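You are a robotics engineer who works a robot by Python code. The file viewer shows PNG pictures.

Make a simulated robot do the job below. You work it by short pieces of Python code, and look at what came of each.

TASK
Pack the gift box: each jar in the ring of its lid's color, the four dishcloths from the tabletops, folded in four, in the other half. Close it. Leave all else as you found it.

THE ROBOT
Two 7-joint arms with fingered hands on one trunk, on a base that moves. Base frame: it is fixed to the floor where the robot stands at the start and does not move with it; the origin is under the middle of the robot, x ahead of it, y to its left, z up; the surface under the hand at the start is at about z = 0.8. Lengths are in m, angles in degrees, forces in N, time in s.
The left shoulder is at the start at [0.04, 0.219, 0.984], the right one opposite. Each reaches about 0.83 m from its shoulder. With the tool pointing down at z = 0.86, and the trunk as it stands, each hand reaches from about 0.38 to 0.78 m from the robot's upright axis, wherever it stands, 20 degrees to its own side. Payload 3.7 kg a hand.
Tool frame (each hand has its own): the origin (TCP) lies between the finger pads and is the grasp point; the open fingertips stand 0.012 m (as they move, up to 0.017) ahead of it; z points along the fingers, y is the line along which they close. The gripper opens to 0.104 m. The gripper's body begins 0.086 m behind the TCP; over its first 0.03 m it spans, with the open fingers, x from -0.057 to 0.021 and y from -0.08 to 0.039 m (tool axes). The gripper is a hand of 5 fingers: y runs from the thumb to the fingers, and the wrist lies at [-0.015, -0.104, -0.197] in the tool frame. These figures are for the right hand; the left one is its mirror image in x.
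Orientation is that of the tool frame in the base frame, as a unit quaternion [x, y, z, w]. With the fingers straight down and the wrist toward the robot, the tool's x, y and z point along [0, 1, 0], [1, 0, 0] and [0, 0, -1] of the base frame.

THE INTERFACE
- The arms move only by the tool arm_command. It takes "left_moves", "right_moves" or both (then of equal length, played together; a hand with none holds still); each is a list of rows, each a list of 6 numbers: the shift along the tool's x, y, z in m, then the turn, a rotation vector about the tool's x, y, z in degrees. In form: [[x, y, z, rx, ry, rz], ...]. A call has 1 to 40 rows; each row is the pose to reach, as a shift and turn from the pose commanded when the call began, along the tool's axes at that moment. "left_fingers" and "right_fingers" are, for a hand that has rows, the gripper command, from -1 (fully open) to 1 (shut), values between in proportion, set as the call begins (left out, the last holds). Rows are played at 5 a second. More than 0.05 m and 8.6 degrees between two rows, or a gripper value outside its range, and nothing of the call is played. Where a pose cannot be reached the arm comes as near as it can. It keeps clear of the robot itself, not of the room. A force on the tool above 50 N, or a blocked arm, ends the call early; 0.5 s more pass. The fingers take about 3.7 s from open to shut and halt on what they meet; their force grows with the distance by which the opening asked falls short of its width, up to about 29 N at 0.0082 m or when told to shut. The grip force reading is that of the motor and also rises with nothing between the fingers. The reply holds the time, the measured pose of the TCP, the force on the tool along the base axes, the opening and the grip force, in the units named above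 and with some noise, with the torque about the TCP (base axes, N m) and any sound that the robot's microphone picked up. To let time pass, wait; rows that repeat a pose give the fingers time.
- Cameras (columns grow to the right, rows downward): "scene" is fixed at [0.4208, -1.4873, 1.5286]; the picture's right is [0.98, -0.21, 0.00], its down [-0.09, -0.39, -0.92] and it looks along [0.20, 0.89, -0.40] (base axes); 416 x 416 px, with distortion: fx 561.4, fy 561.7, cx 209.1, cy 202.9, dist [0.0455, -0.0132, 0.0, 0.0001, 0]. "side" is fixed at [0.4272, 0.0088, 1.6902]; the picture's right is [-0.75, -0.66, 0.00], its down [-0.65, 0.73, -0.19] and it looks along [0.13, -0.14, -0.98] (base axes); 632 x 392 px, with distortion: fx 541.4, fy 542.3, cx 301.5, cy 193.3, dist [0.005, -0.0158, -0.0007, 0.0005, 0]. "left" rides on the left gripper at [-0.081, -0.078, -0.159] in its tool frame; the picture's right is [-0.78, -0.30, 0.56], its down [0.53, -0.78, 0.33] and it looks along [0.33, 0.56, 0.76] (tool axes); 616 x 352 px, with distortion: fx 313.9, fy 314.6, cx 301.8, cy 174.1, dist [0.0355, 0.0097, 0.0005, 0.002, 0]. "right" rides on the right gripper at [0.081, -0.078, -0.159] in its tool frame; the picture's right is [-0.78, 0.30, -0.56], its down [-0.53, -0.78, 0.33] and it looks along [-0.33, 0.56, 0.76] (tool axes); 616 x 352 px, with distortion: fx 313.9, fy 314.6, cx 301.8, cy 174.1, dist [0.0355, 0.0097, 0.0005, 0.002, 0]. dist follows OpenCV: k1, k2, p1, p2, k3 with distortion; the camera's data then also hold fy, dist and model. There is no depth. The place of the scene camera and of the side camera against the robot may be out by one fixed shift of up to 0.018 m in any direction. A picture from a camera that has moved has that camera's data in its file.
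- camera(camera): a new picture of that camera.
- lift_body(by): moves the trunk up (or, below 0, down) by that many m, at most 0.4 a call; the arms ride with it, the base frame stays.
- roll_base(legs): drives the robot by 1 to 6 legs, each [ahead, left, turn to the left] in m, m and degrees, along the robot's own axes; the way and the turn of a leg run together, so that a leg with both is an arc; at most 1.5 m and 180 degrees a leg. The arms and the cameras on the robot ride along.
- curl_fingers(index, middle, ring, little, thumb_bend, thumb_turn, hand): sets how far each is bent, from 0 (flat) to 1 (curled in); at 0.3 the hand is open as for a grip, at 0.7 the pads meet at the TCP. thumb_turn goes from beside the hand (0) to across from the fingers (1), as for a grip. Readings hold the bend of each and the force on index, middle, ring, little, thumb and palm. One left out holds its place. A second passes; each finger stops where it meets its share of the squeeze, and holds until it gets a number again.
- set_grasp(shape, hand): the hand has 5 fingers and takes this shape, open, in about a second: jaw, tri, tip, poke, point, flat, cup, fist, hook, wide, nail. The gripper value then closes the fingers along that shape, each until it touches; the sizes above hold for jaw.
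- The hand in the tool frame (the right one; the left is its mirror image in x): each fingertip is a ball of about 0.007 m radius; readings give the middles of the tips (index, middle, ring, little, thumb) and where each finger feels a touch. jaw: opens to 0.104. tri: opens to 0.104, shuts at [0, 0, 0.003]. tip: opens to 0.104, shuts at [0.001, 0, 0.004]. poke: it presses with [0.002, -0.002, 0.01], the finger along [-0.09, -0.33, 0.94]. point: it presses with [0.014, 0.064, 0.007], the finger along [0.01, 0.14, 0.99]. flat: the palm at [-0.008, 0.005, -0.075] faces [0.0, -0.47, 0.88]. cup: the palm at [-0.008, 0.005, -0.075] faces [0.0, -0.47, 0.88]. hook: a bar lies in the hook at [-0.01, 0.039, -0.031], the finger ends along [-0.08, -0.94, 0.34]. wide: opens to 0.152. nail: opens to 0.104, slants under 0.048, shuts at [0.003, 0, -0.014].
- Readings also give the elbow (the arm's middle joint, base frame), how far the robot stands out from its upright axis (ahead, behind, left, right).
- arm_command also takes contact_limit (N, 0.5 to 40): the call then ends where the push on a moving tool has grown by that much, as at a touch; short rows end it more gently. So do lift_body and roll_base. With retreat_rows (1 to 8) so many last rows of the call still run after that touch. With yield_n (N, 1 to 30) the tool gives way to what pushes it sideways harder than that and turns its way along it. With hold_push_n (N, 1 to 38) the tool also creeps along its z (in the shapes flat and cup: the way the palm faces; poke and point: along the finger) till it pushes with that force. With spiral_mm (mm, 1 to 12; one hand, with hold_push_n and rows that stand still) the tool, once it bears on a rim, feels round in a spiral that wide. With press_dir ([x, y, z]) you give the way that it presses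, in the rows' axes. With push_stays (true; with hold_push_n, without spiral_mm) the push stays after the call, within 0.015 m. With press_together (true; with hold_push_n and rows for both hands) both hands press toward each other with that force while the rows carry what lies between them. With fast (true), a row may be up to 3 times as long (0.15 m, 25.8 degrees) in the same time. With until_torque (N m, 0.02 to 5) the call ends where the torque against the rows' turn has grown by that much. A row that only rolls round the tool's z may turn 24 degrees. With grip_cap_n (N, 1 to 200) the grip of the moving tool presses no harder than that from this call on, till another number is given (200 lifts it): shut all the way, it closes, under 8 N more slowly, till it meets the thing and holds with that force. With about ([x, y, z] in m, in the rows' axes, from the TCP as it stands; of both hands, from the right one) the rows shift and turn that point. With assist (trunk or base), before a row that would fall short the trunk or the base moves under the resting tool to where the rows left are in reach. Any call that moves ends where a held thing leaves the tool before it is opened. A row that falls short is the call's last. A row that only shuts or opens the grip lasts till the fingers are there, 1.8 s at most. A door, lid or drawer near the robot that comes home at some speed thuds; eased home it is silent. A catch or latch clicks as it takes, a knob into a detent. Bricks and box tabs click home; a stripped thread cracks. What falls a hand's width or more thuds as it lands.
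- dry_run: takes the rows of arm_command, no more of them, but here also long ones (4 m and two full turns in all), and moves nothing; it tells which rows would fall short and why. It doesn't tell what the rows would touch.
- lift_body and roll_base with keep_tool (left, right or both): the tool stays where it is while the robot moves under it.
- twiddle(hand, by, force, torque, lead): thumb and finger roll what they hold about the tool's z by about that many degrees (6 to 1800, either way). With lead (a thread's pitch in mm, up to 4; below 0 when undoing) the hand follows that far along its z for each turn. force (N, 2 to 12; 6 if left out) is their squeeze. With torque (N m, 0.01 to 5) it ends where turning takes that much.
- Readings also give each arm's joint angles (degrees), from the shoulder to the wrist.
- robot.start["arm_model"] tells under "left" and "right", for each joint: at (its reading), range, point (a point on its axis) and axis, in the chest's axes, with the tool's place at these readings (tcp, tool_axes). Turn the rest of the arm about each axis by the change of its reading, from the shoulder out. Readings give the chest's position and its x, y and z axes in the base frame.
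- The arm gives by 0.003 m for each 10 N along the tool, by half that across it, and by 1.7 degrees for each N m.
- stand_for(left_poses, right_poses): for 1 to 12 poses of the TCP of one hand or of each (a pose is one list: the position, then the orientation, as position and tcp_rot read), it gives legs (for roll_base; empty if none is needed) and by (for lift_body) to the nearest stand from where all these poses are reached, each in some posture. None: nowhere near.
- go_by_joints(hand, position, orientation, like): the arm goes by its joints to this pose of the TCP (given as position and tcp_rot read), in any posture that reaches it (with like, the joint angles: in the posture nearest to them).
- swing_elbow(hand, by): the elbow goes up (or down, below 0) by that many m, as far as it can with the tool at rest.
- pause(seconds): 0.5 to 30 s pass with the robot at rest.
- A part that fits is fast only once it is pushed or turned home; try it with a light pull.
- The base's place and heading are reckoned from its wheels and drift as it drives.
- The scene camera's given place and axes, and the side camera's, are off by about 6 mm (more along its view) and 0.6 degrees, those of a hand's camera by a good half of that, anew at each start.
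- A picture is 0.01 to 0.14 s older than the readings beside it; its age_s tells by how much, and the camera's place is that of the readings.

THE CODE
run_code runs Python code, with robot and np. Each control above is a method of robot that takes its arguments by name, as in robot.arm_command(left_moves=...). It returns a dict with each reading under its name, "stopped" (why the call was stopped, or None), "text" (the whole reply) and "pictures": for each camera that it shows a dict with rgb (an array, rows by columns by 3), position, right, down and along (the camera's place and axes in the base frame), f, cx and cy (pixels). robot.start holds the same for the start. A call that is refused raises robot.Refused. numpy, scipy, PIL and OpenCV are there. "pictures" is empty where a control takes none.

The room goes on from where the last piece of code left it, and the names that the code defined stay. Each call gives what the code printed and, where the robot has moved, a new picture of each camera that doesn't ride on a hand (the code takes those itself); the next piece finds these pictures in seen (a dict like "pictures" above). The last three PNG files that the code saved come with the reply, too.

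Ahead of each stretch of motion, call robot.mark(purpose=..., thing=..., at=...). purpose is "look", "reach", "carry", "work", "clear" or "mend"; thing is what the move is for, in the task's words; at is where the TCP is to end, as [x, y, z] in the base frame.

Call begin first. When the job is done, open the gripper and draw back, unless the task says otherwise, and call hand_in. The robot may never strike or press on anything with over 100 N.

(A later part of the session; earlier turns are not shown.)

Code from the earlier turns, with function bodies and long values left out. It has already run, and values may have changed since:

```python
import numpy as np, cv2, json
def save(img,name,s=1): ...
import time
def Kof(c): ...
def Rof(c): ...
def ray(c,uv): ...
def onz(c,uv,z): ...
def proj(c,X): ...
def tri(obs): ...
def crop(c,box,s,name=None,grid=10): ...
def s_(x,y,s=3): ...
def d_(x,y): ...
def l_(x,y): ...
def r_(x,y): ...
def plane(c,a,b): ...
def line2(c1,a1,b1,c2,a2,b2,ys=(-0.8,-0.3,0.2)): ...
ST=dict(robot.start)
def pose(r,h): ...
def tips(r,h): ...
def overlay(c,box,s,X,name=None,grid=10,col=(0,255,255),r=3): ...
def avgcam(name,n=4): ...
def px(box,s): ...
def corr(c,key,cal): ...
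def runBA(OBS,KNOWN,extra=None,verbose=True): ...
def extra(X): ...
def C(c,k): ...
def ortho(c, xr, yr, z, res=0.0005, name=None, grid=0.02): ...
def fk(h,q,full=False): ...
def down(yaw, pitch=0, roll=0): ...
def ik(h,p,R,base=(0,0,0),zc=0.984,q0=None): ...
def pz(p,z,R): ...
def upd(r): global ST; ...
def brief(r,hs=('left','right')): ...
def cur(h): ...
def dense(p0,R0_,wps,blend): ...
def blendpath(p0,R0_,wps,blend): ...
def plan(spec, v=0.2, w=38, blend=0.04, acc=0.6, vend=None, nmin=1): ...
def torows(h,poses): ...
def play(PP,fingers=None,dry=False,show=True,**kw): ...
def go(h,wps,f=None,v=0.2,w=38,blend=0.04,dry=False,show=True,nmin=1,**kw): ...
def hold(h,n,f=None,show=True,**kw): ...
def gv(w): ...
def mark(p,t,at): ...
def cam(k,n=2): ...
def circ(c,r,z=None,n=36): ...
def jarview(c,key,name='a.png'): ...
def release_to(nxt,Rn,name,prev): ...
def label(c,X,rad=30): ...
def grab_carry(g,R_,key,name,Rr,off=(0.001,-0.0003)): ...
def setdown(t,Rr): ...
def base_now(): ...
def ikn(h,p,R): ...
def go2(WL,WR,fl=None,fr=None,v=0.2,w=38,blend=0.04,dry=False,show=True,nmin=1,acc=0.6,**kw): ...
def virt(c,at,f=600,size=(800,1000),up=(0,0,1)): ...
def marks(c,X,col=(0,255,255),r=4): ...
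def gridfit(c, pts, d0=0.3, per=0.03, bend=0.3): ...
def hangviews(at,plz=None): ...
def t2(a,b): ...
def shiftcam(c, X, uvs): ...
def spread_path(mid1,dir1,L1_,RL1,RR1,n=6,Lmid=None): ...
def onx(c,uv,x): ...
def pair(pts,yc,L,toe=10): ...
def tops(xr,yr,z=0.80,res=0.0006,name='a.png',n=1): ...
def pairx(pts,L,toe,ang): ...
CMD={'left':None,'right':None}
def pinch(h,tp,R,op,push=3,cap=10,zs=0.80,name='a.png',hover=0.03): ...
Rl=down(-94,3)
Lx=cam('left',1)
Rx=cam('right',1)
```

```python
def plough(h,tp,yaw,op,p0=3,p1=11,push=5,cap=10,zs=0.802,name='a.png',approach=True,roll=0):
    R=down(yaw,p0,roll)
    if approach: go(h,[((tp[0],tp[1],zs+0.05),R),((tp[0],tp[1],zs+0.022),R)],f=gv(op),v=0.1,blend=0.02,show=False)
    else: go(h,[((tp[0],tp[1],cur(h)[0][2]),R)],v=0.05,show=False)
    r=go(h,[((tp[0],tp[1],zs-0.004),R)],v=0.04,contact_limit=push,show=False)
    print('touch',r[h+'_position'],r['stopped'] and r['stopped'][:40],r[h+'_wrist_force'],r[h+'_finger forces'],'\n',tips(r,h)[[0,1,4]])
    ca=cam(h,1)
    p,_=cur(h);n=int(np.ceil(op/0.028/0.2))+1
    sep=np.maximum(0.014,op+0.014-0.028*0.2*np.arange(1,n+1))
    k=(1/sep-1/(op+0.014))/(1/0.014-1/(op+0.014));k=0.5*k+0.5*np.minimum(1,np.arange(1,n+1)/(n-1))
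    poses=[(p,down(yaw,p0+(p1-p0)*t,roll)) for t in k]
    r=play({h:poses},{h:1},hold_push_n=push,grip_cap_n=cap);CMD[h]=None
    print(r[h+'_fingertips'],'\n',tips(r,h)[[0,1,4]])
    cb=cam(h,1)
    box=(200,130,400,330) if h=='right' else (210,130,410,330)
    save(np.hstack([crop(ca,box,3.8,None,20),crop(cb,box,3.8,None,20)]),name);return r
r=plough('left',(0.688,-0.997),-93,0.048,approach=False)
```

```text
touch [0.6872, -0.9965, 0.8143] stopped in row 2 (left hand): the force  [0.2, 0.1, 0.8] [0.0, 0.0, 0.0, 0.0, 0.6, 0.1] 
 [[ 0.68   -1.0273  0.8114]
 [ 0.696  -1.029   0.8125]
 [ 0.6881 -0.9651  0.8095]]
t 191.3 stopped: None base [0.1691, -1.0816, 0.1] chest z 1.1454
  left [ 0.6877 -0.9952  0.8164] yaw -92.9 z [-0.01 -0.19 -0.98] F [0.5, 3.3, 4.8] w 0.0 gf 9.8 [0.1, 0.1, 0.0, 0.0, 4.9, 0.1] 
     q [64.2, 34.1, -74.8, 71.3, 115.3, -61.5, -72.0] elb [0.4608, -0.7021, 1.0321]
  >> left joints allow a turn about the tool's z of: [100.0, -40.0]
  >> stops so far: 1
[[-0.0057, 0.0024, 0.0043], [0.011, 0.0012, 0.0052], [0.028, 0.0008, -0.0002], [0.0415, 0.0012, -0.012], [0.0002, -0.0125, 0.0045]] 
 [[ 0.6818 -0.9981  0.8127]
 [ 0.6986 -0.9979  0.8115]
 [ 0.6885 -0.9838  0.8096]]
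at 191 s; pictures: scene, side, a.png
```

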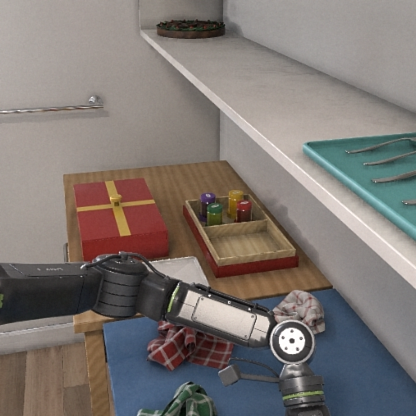

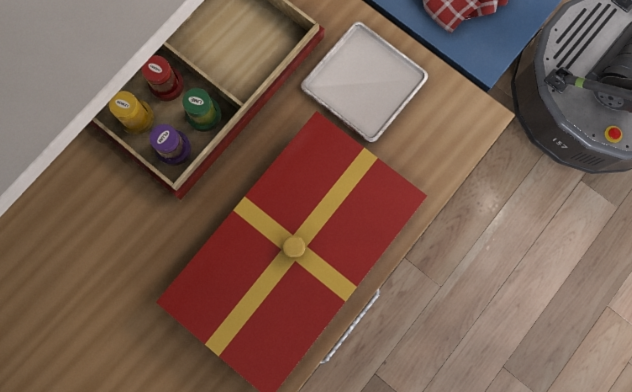

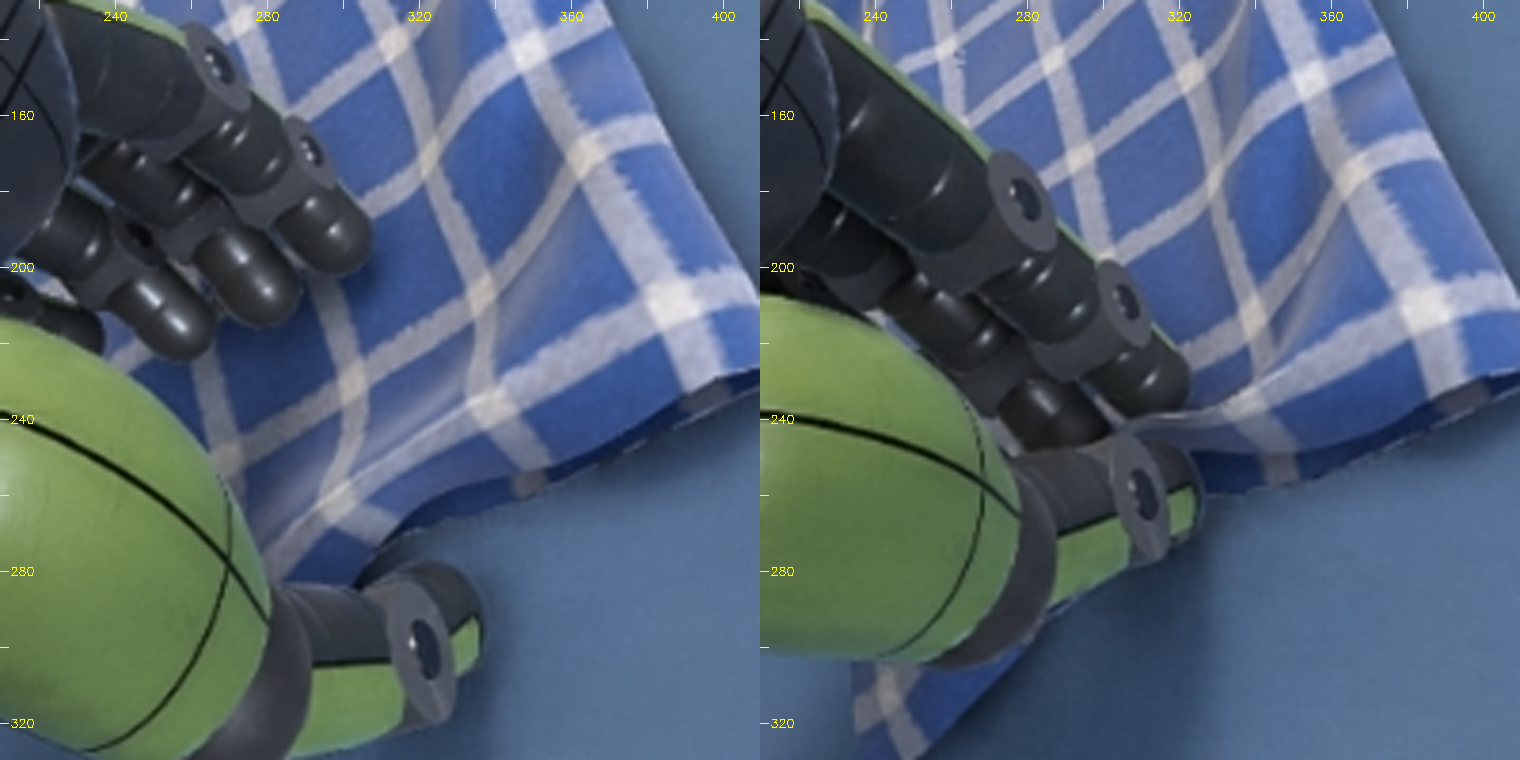

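```python
def plough2(h,tp,yaw,op,adv=0.012,dh=0.0017,push=5,cap=12,zs=0.802,name='a.png'):
    pit=lambda s:np.degrees(dh/s)
    R=down(yaw,pit(op+0.014));e=np.array([np.cos(np.radians(yaw)),np.sin(np.radians(yaw)),0])
    r=go(h,[((tp[0],tp[1],zs-0.004),R)],v=0.04,contact_limit=3,show=False)
    r=hold(h,3,hold_push_n=push,show=False);CMD[h]=None
    print('touch',r[h+'_position'],r[h+'_wrist_force'],r[h+'_finger forces'],'\n',tips(r,h)[[0,1,4]])
    ca=cam(h,1)
    p,_=cur(h);n=int(np.ceil(op/0.028/0.2))+1
    sep=np.maximum(0.015,op+0.014-0.028*0.2*np.arange(1,n+1))
    poses=[(p+e*adv*min(1,(i+1)/(n-1)),down(yaw,pit(s))) for i,s in enumerate(sep)]
    r=play({h:poses},{h:1},hold_push_n=push,grip_cap_n=cap);CMD[h]=None
    print(r[h+'_fingertips'],'\n',tips(r,h)[[0,1,4]])
    cb=cam(h,1)
    box=(200,130,400,330) if h=='right' else (210,130,410,330)
    save(np.hstack([crop(ca,box,3.8,None,20),crop(cb,box,3.8,None,20)]),name);return r
go('left',[((0.688,-1.0,0.821),down(-93,6)),((0.688,-1.007,0.82),down(-93,1.6))],f=gv(0.048),nmin=8,show=False)
r=plough2('left',(0.688,-1.007),-93,0.048)
```

```text
touch [0.688, -1.0086, 0.8136] [-0.6, 0.8, 5.9] [0.0, 0.0, 0.0, 0.0, 5.6, 0.1] 
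 [[ 0.6804 -1.0397  0.8107]
 [ 0.6973 -1.0406  0.8106]
 [ 0.6897 -0.9762  0.8098]]
t 201.3 stopped: None base [0.1691, -1.0816, 0.1] chest z 1.1453
  left [ 0.6874 -1.0184  0.8154] yaw -93.3 z [-0.01 -0.11 -0.99] F [0.5, 2.9, 4.1] w 0.0 gf 11.8 [0.0, 0.0, 0.0, 0.0, 0.0, 0.1] 
     q [66.6, 30.4, -77.2, 72.2, 109.1, -61.0, -64.8] elb [0.475, -0.7199, 1.037]
  >> left joints allow a turn about the tool's z of: [80.0, -220.0]
  >> stops so far: 1
[[-0.0058, -0.0004, 0.0036], [0.0117, 0.0005, 0.0048], [0.0275, -0.0003, 0.0008], [0.0419, 0.002, -0.0121], [0.0004, -0.0156, 0.0045]] 
 [[ 0.6816 -1.018   0.8118]
 [ 0.699  -1.0201  0.8107]
 [ 0.6887 -1.0034  0.8093]]
at 201 s; pictures: scene, side, a.png
```

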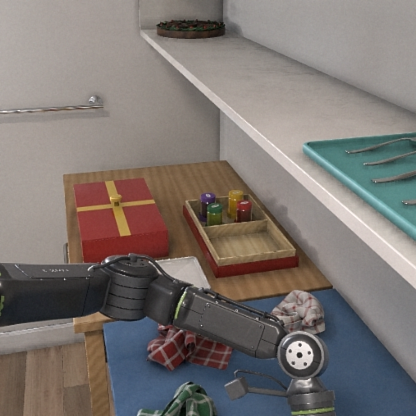

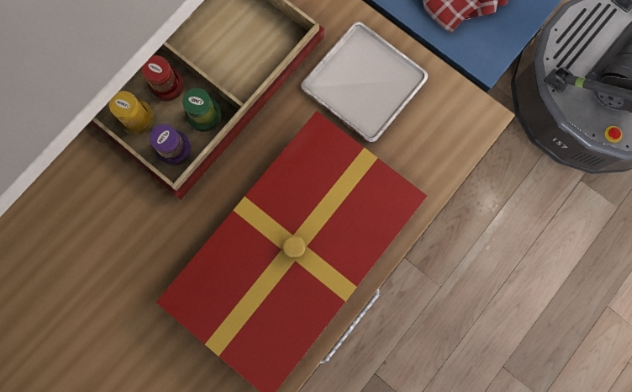

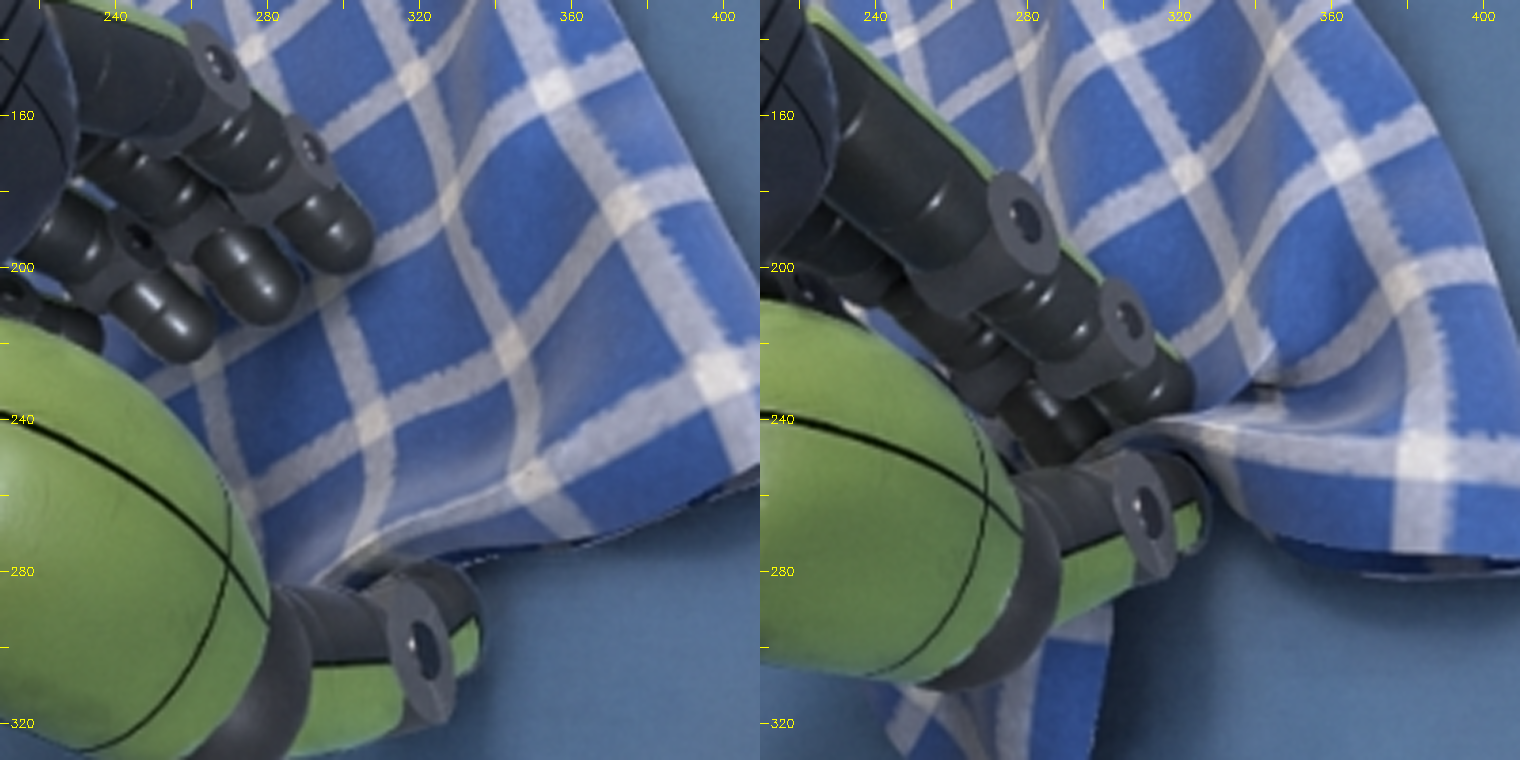

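```python
mark('work','blue dishcloth',[0.68,-1.2,0.83])
r=go('left',[((0.688,-1.018,0.84),down(-93,6)),((0.688,-1.035,0.875),down(-93,3))],v=0.07)
Lx=cam('left',1);Rx=cam('right',1)
save(np.vstack([Lx['rgb'],Rx['rgb']]),'a.png',2)
```

```text
t 203.0 stopped: None base [0.1691, -1.0816, 0.1] chest z 1.1454
  left [ 0.687  -1.0366  0.8729] yaw -93.0 z [-0.   -0.06 -1.  ] F [-0.1, -0.2, 0.0] w 0.0 gf 12.5 [0.1, 0.0, 0.0, 0.0, 0.0, 0.0] 
     q [73.0, 29.4, -77.0, 76.8, 106.4, -64.6, -54.5] elb [0.4869, -0.7251, 1.0671]
  >> left joints allow a turn about the tool's z of: [110.0, -220.0]
  >> stops so far: 1
at 203 s; pictures: scene, side, a.png
```

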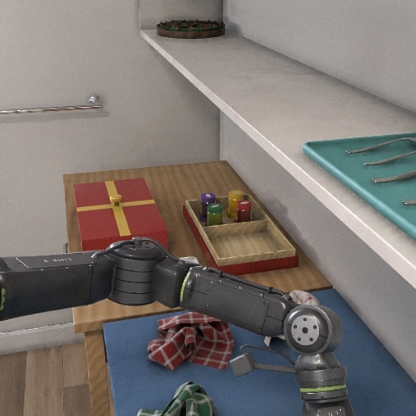

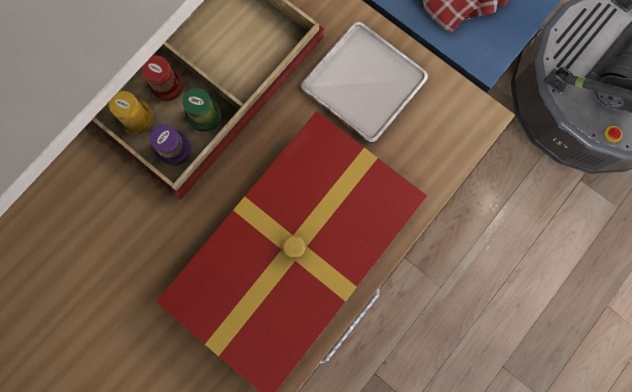

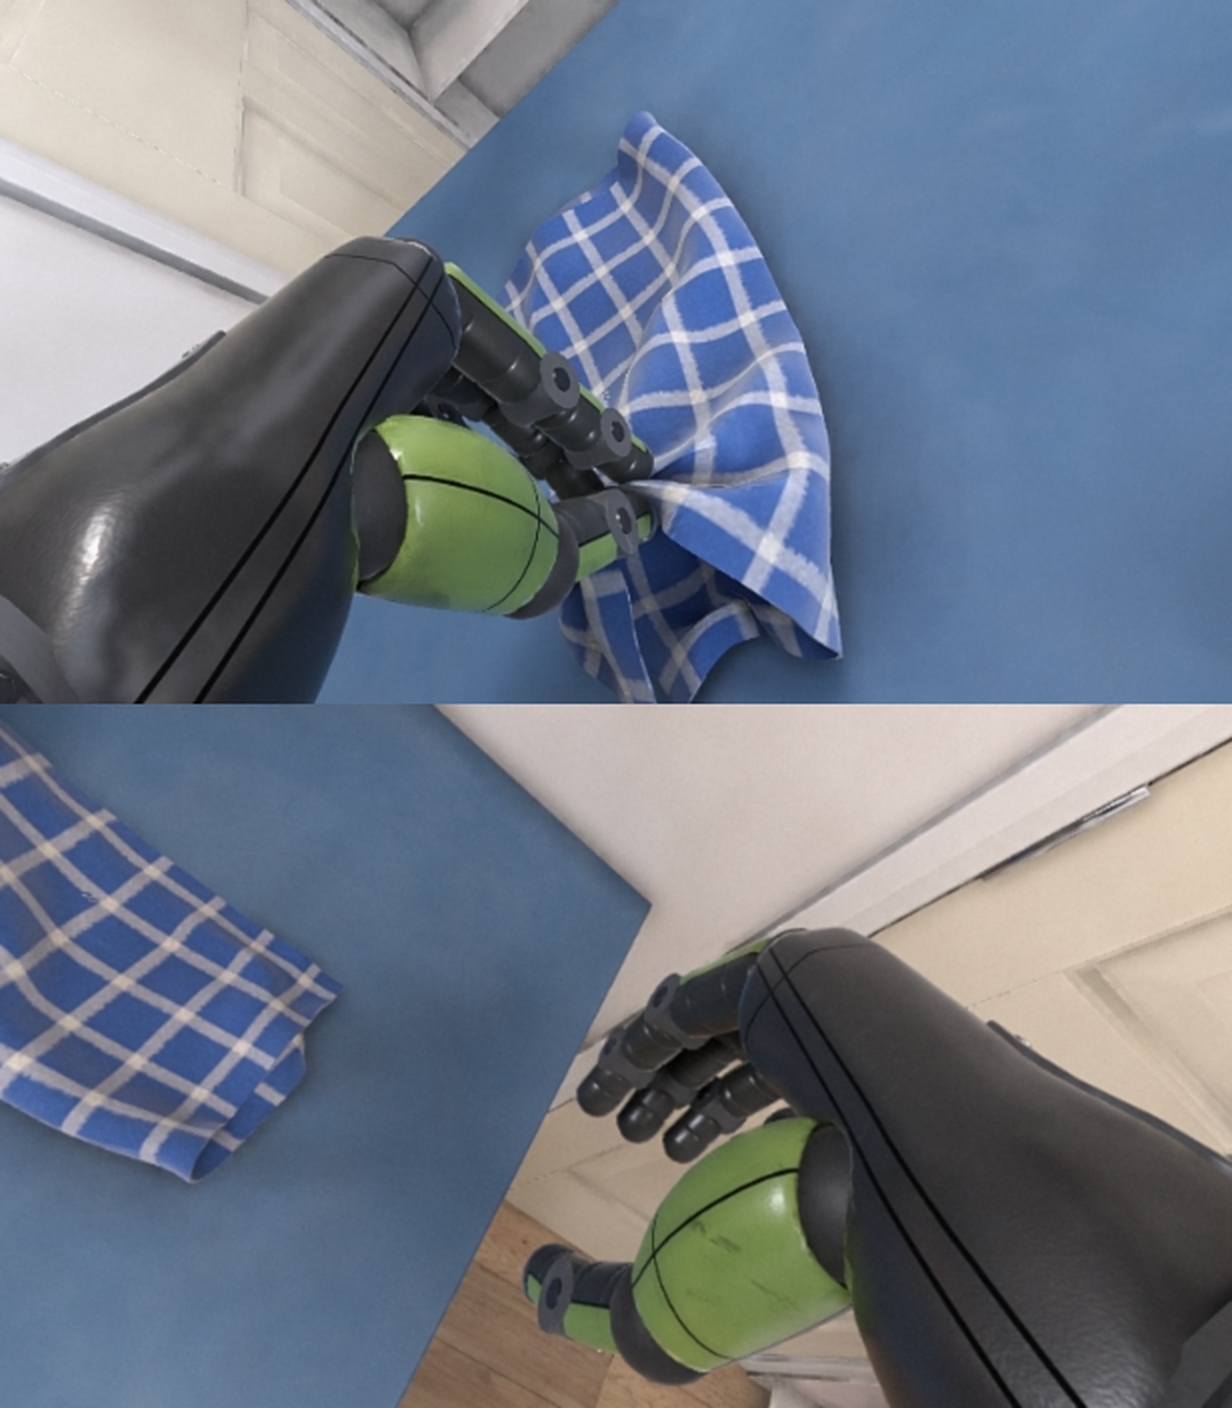

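```python
mark('mend','blue dishcloth',[0.688,-1.0,0.825])
r=go('left',[((0.688,-1.012,0.85),down(-93,3)),((0.688,-0.998,0.824),down(-93,3))],v=0.08,show=False)
r=hold('left',2,f=gv(0.045),show=False)
Rx=cam('right',2)
ortho(Rx,(0.56,0.78),(-1.28,-1.06),0.808,0.00022,'a.png',0.01)
for yaw in (-50,-70,-90): print(yaw,*ikn('right',(0.63,-1.215,0.815),down(yaw)))
print(*ikn('right',(0.6,-1.15,1.15),down(0,10)))
```

```text
-50 [  65.   27.  -86.  107. -143.  111.  -56.] 0.0 [ 0.48 -1.43  1.03]
-70 [  75.   22.  -96.   98. -125.  112.  -34.] 0.0 [ 0.5  -1.4   1.07]
-90 [  79.   17. -100.   89. -111.  112.  -17.] 0.0 [ 0.52 -1.38  1.08]
[ 110.   31.  -73.  121. -109.  103.  -96.] 0.0 [ 0.48 -1.45  1.25]
at 206 s; pictures: scene, side, a.png
```

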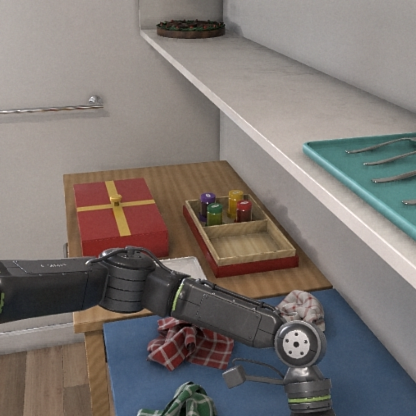

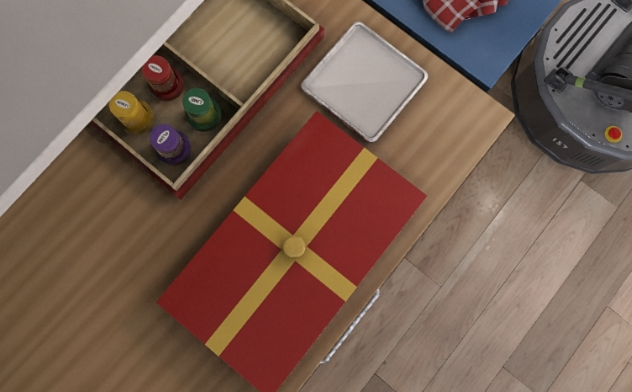

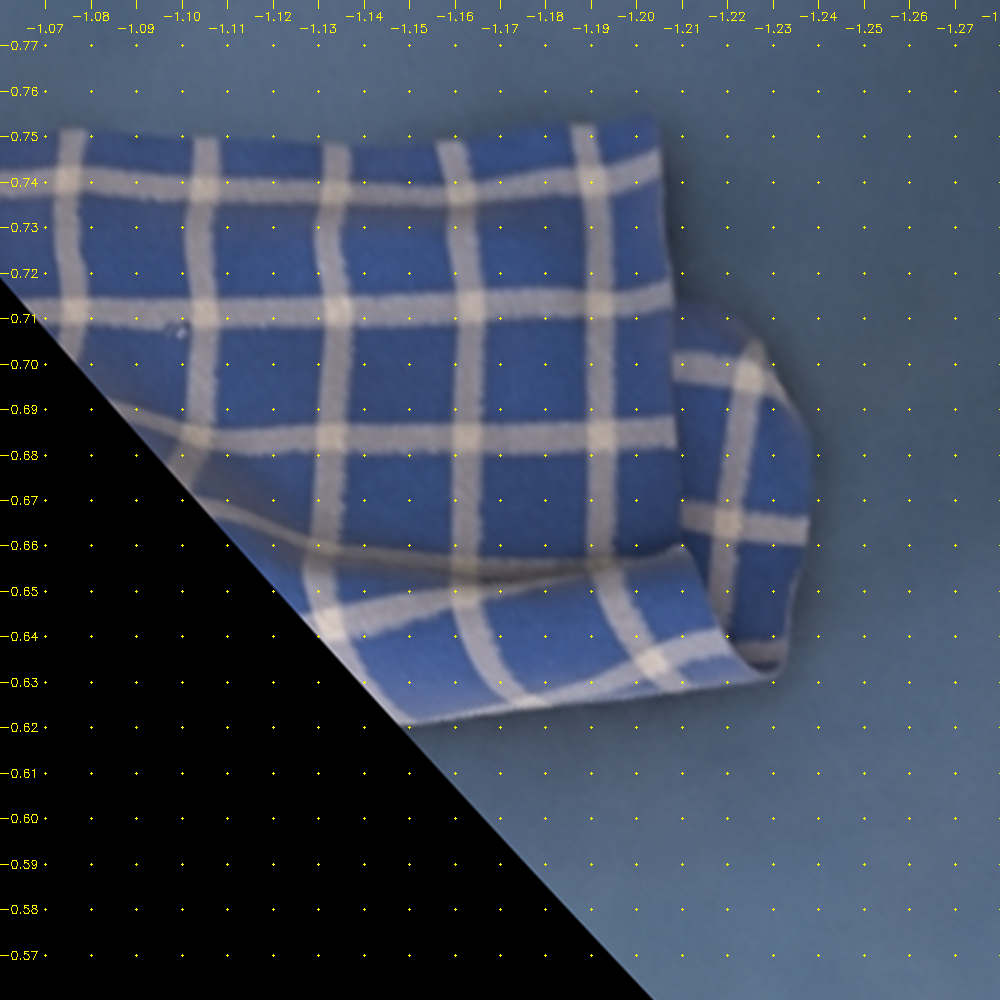

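```python
RxT=Rx
pl,Rl=cur('left');pr,Rr=cur('right')
mark('reach','blue dishcloth',[0.64,-1.205,0.822])
WL=[(pl+[0,0,0.06],Rl),((0.66,-1.1,0.90),down(-40)),((0.64,-1.203,0.872),down(6))]
WR=[((0.63,-1.36,1.02),down(8,0,15)),((0.60,-1.40,1.05),down(12,0,50)),((0.58,-1.41,1.06),down(15,0,70))]
go2(WL,WR,dry=True)
r=go2(WL,WR,fl=gv(0.05),blend=0.03,w=42)
Lx=cam('left',2)
crop(Lx,(230,130,520,352),4.5,'a.png',20)
crop(RxT,(0,110,200,270),5.5,'b.png',20)
```

```text
17 every row is in reach
left fingertips at the last pose, as now bent (base frame): [[0.67, -1.207, 0.867], [0.668, -1.19, 0.867], [0.667, -1.174, 0.871], [0.667, -1.158, 0.883], [0.609, -1.208, 0.868]]
right fingertips at the last pose, as now bent (base frame): [[0.604, -1.398, 1.064], [0.607, -1.403, 1.048], [0.609, -1.412, 1.034], [0.615, -1.428, 1.023], [0.552, -1.415, 1.059]]
t 210.3 stopped: None base [0.1691, -1.0816, 0.1] chest z 1.1349
  left [ 0.64   -1.2043  0.8708] yaw 5.8 z [ 0. -0. -1.] F [0.3, -3.3, -2.7] w 0.0492 gf 0.0 [0.0, 0.0, 0.0, 0.1, 0.0, 0.0] 
     q [78.0, -3.6, -89.6, 87.9, 41.0, -94.8, 95.6] elb [0.521, -0.9042, 1.0699]
  right [ 0.58   -1.4113  1.0593] yaw 14.9 z [-0.24  0.91 -0.34] F [0.6, -0.2, 1.0] w 0.0406 gf 0.1 [0.0, 0.0, 0.0, 0.0, 0.0, 0.0] 
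     q [7.4, 70.5, 8.9, 93.4, -42.4, 72.9, -168.6] elb [0.2441, -1.602, 1.0361]
  >> left joints allow a turn about the tool's z of: [150.0, -50.0]
  >> right joints allow a turn about the tool's z of: [100.0, -20.0]
  >> stops so far: 1
at 210 s; pictures: scene, side, a.png, b.png
```

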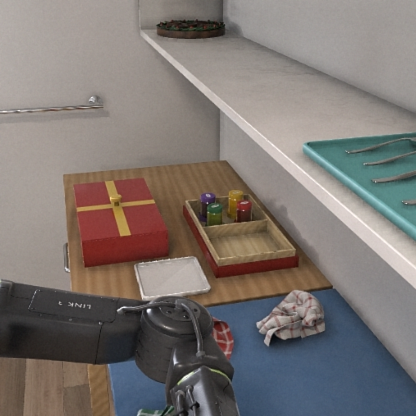

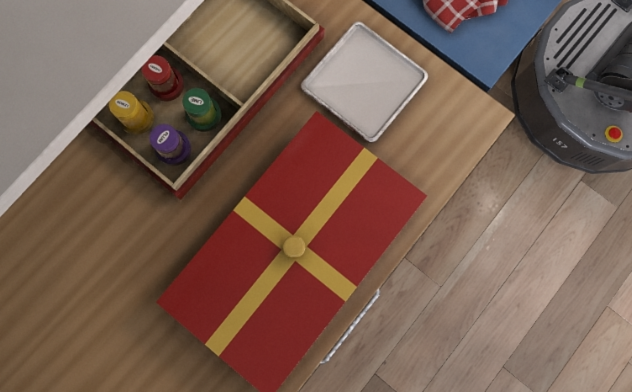

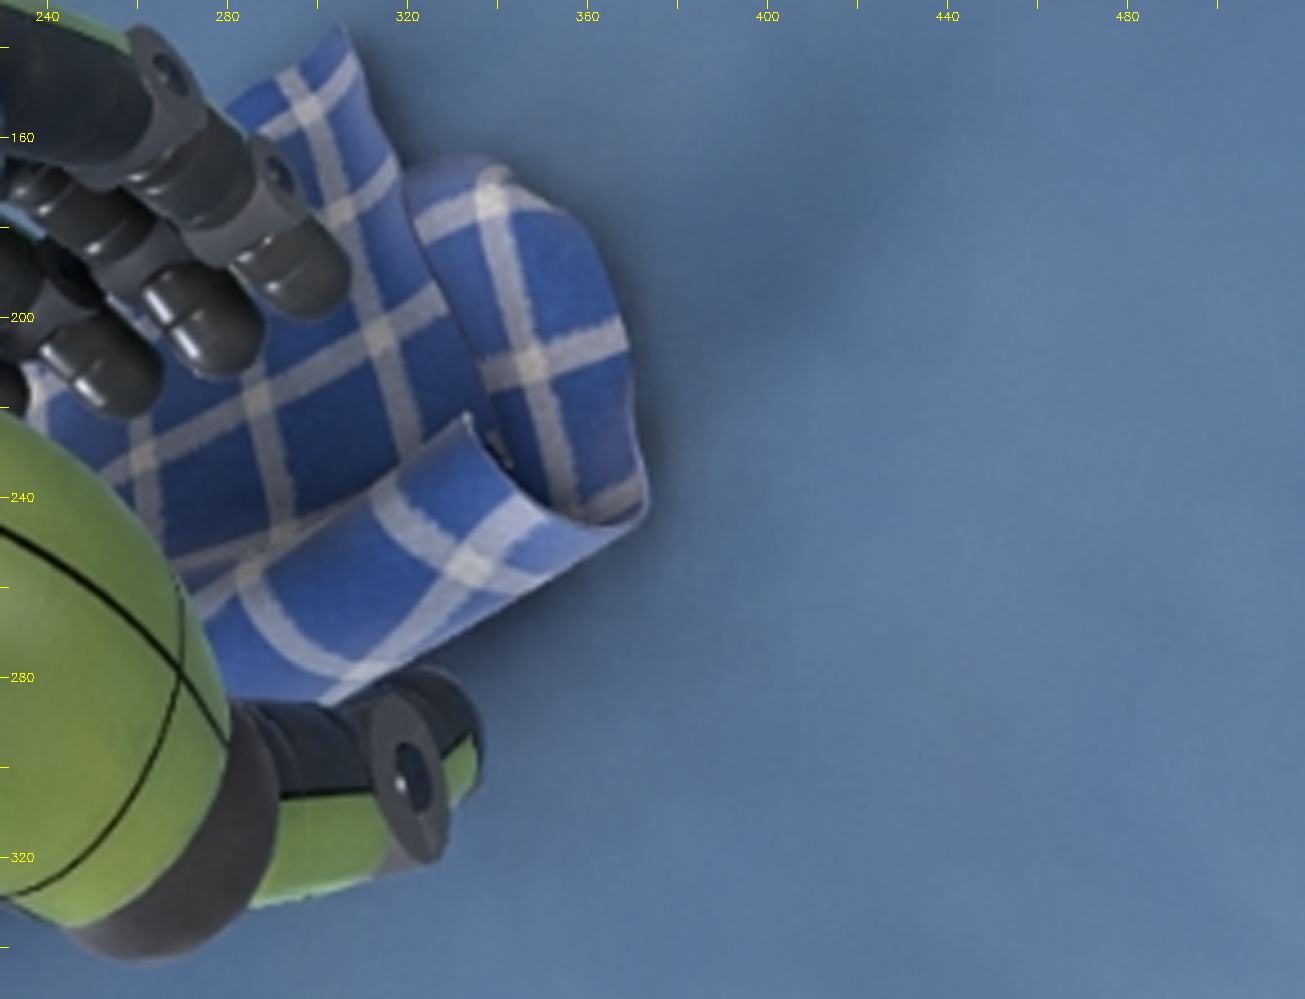

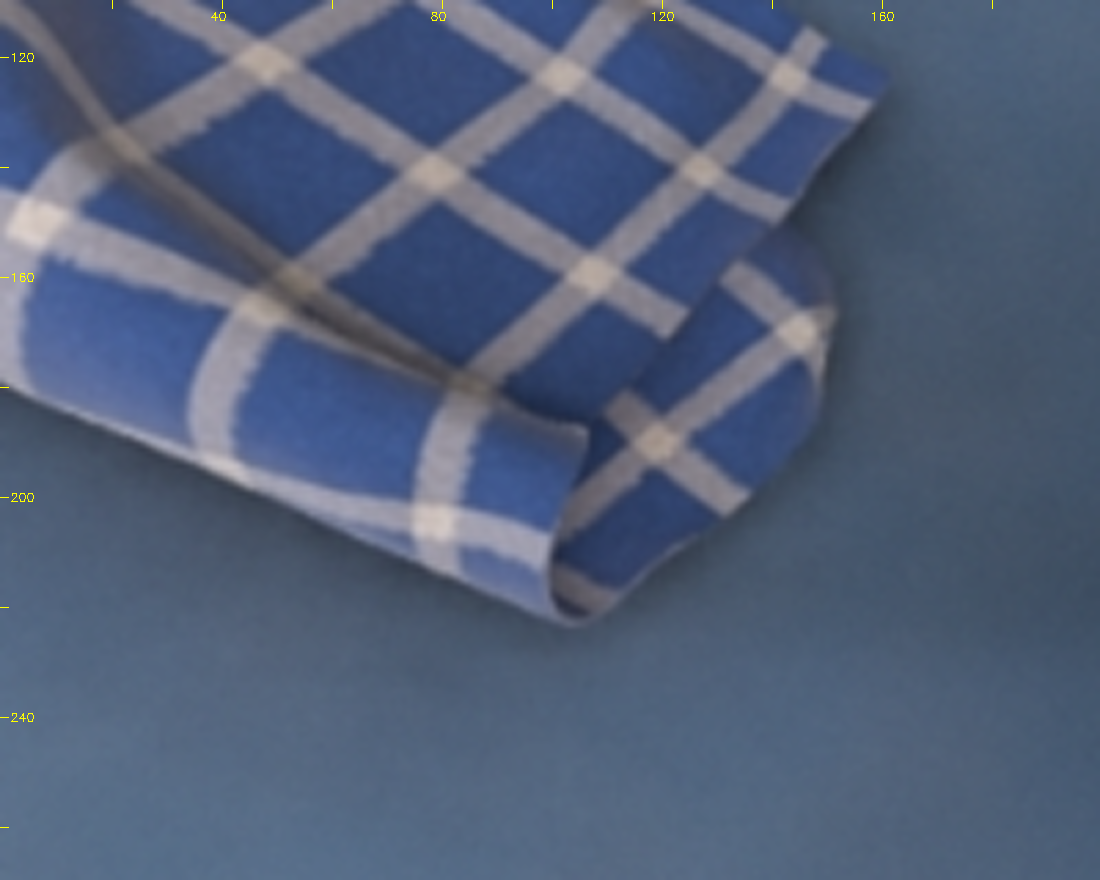

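```python
a=px((230,130),4.5);b=px((0,110),5.5)
for k,u,v_ in [('M',(470,413),(589,428)),('L6end',(537,502),(546,548)),('L6x',(472,567),(434,521)),('crest1',(380,487),(462,402)),('L5x2',(245,573),(258,308)),('L3x',(380,336),(594,274)),('L8x',(535,364),(657,441)),('L9x',(494,198),(799,331)),('A',(343,26),(890,75))]:
    print(k,*tri([(Lx,a(*u)),(RxT,b(*v_))]))
print(onz(Lx,a(470,413),0.82),onz(Lx,a(470,413),0.83),onz(Lx,a(535,364),0.803),onz(Lx,a(380,336),0.804))
```

```text
M [ 0.6512 -1.2153  0.8423] [0.001, 0.001]
L6end [ 0.6313 -1.2242  0.85  ] [0.0017, 0.0017]
L6x [ 0.6279 -1.2097  0.8448] [0.0019, 0.0019]
crest1 [ 0.6428 -1.2013  0.8501] [0.0016, 0.0016]
L5x2 [ 0.6403 -1.1728  0.8468] [0.0019, 0.0019]
L3x [ 0.6786 -1.1961  0.8261] [0.0009, 0.0009]
L8x [ 0.6595 -1.2227  0.8293] [0.0012, 0.0012]
L9x [ 0.6863 -1.2278  0.8365] [0.0006, 0.0006]
A [ 0.7447 -1.2061  0.8254] [0.0002, 0.0002]
[ 0.6618 -1.206   0.82  ] [ 0.6575 -1.2103  0.83  ] [ 0.6724 -1.2136  0.803 ] [ 0.6912 -1.1856  0.804 ]
at 210 s; pictures: none, as the robot has not moved
```

```python
Rl=down(4,-10)
r=go('left',[((0.654,-1.196,0.85),Rl),((0.654,-1.196,0.8235),Rl)],v=0.07,blend=0.015,contact_limit=3)
ca=cam('left',1)
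r=go('left',[((0.646,-1.196,0.8245),Rl)],f=1,nmin=8,grip_cap_n=10)
cb=cam('left',1)
save(np.hstack([crop(ca,(210,130,410,330),3.8,None,20),crop(cb,(210,130,410,330),3.8,None,20)]),'a.png')
```

```text
t 212.9 stopped: None base [0.1691, -1.0816, 0.1] chest z 1.1335
  left [ 0.6534 -1.1977  0.8215] yaw 3.9 z [-0.18 -0.02 -0.98] F [-0.1, -0.2, -0.2] w 0.0492 gf 0.1 [0.0, 0.1, 0.0, 0.1, 0.1, 0.0] 
     q [73.3, -2.6, -87.5, 77.9, 46.4, -86.6, 85.2] elb [0.515, -0.8981, 1.044]
  >> left joints allow a turn about the tool's z of: [120.0, -50.0]
  >> stops so far: 1
t 217.1 stopped: None base [0.1691, -1.0816, 0.1] chest z 1.1335
  left [ 0.6452 -1.1977  0.8232] yaw 3.9 z [-0.18 -0.02 -0.98] F [-0.3, -0.1, -0.5] w 0.0 gf 10.2 [0.0, 0.1, 0.0, 0.0, 0.0, 0.0] 
     q [73.1, -2.2, -87.5, 80.0, 46.1, -87.8, 86.5] elb [0.515, -0.8959, 1.0431]
  >> left joints allow a turn about the tool's z of: [130.0, -50.0]
  >> stops so far: 1
at 217 s; pictures: scene, side, a.png
```

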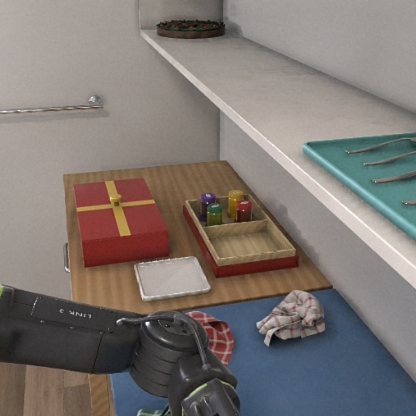

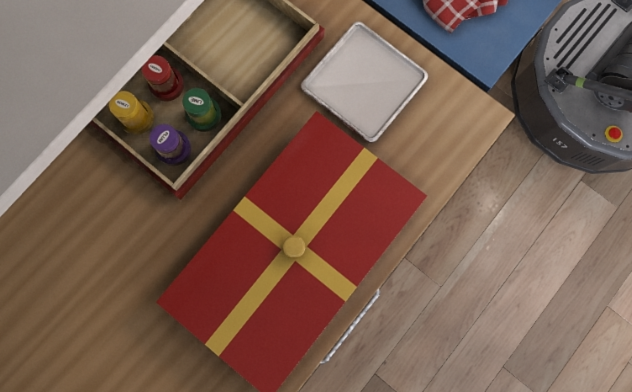

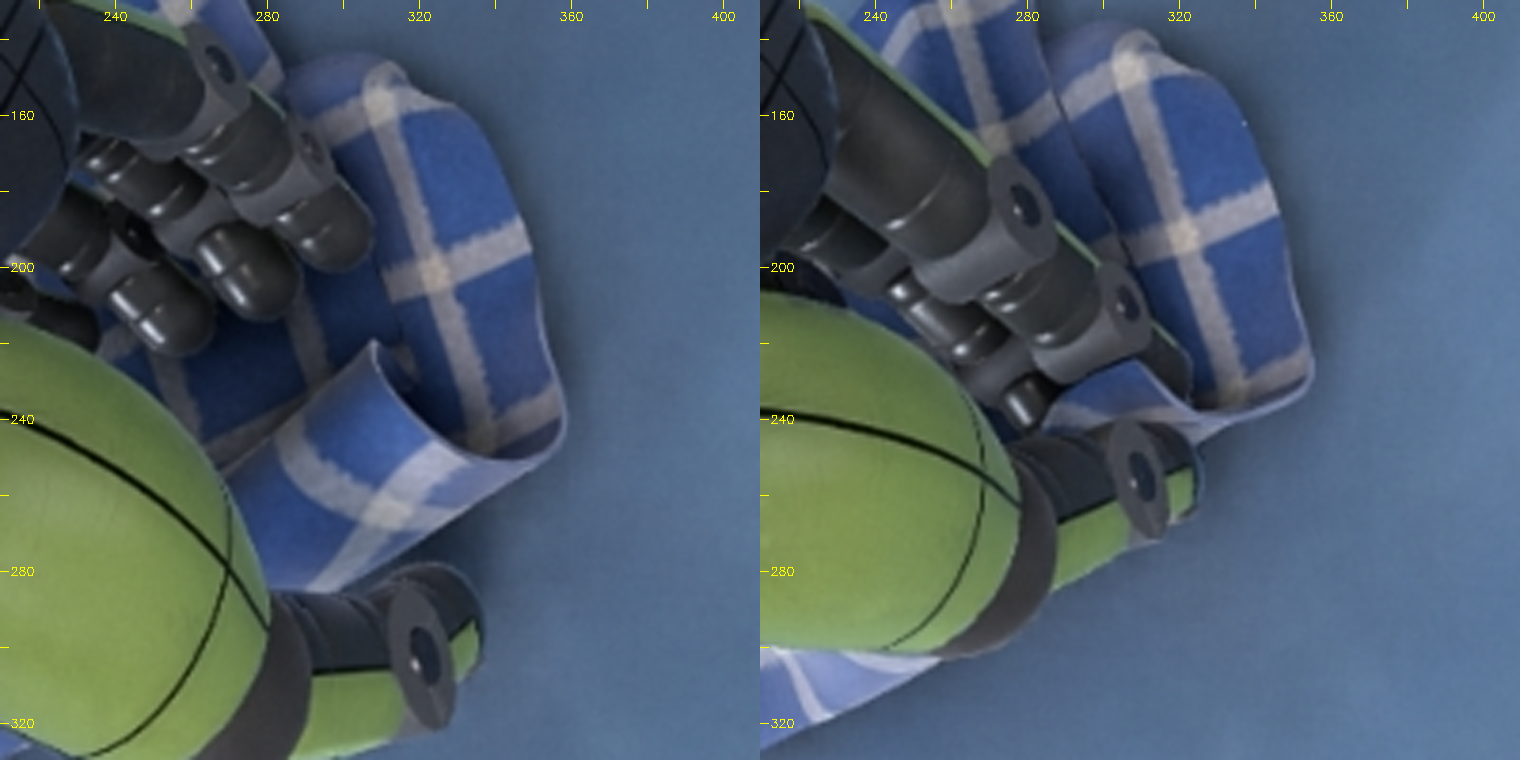

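```python
mark('work','blue dishcloth',[0.60,-1.20,1.17])
W=[((0.64,-1.18,0.95),down(0,0)),((0.60,-1.19,1.18),down(-10,10))]
go('left',W,dry=True)
r=go('left',W,v=0.15)
time.sleep(3)
Lx=cam('left',1);Rx=cam('right',1)
vl=virt(Lx,(0.6,-1.2,1.05),1100,(750,950));vr=virt(Rx,(0.6,-1.2,1.03),800,(750,950))
save(np.hstack([vl['rgb'],vr['rgb']]),'a.png')
```

```text
11 every row is in reach
left fingertips at the last pose, as now bent (base frame): [[0.604, -1.197, 1.176], [0.605, -1.179, 1.174], [0.604, -1.162, 1.178], [0.607, -1.147, 1.191], [0.591, -1.189, 1.173]]
t 220.3 stopped: None base [0.1691, -1.0816, 0.1] chest z 1.1332
  left [ 0.6003 -1.1907  1.1787] yaw -10.1 z [ 0.17 -0.04 -0.99] F [-0.1, 0.9, 0.0] w 0.0 gf 9.8 [0.0, 0.0, 0.1, 0.0, 0.1, 0.1] 
     q [117.8, 3.5, -75.5, 94.9, 72.5, -96.7, 80.4] elb [0.491, -0.864, 1.2862]
  >> left joints allow a turn about the tool's z of: [140.0, -60.0]
  >> stops so far: 1
at 223 s; pictures: scene, side, a.png
```

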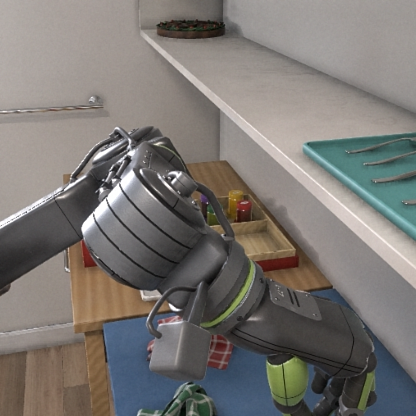

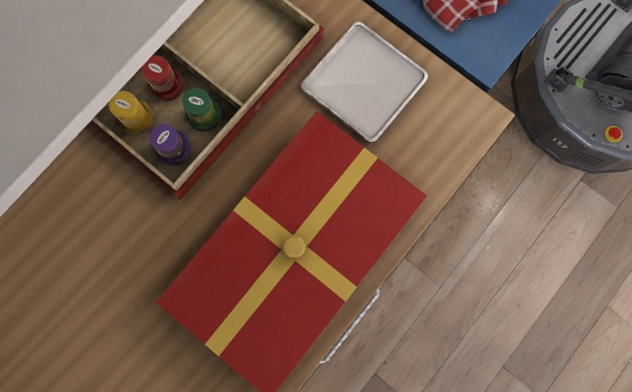

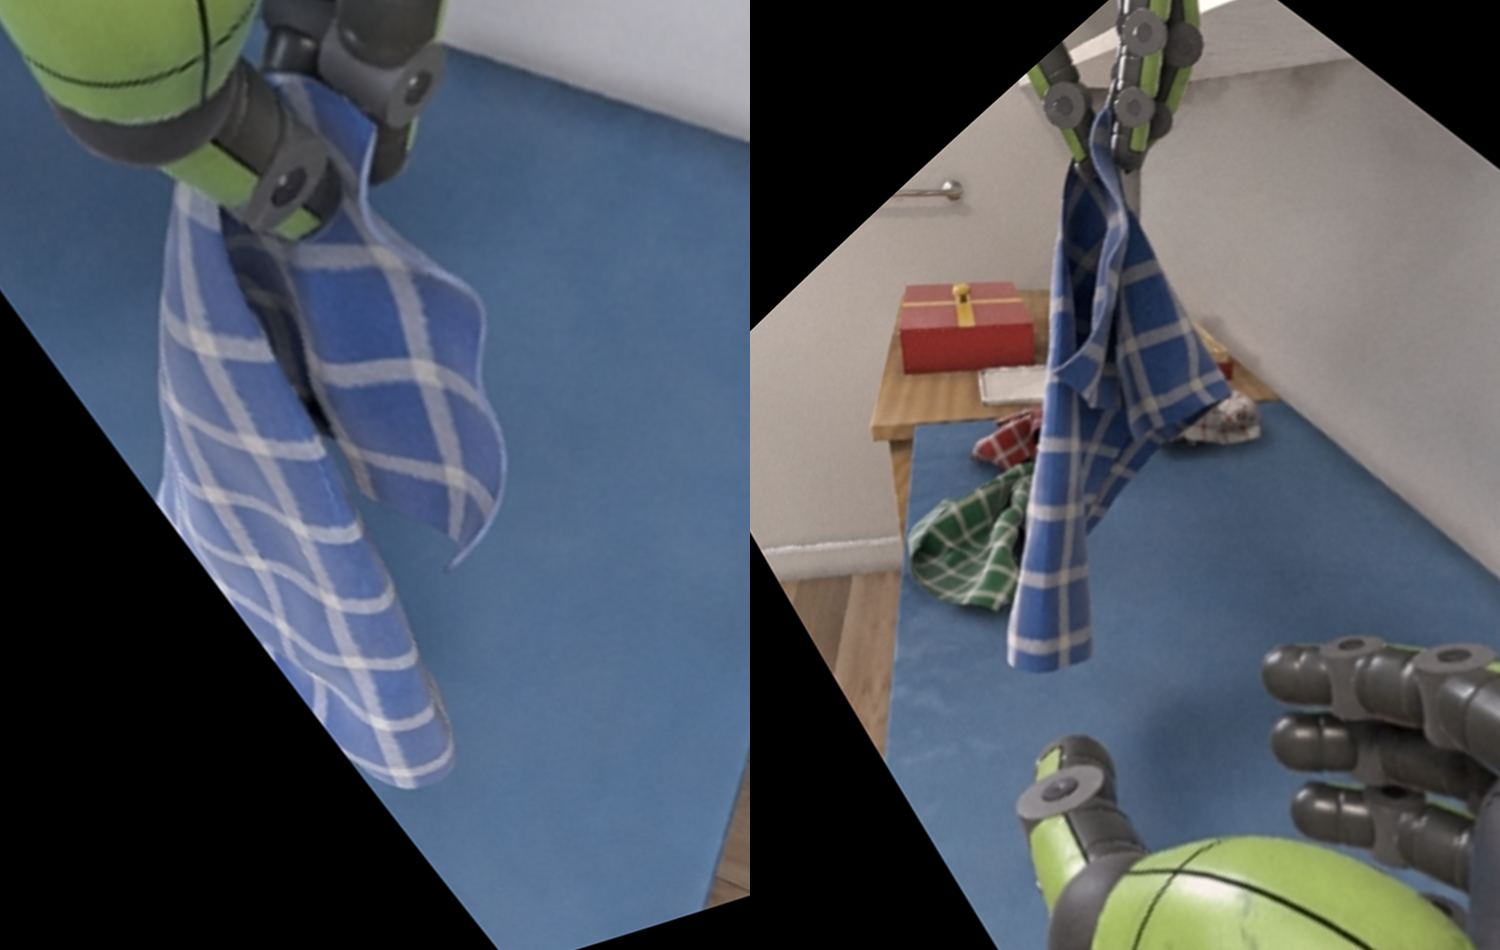

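```python
Lx=cam('left',3);Rx=cam('right',3)
vr=virt(Rx,(0.61,-1.19,1.06),1700,(900,1250));save(vr['rgb'],'a.png')
vl=virt(Lx,(0.6,-1.2,1.05),1400,(1000,1200));save(vl['rgb'],'b.png')
print(Rx['position'],Lx['position'],proj(vr,tips(ST,'left')))
```

```text
[ 0.5367 -1.5486  1.189 ] [ 0.4857 -1.2541  1.3206] [[429.2753 101.0617]
 [417.8784 102.7121]
 [400.8284  84.4197]
 [404.5956  20.0831]
 [359.0702 110.8463]]
at 223 s; pictures: a.png, b.png
```

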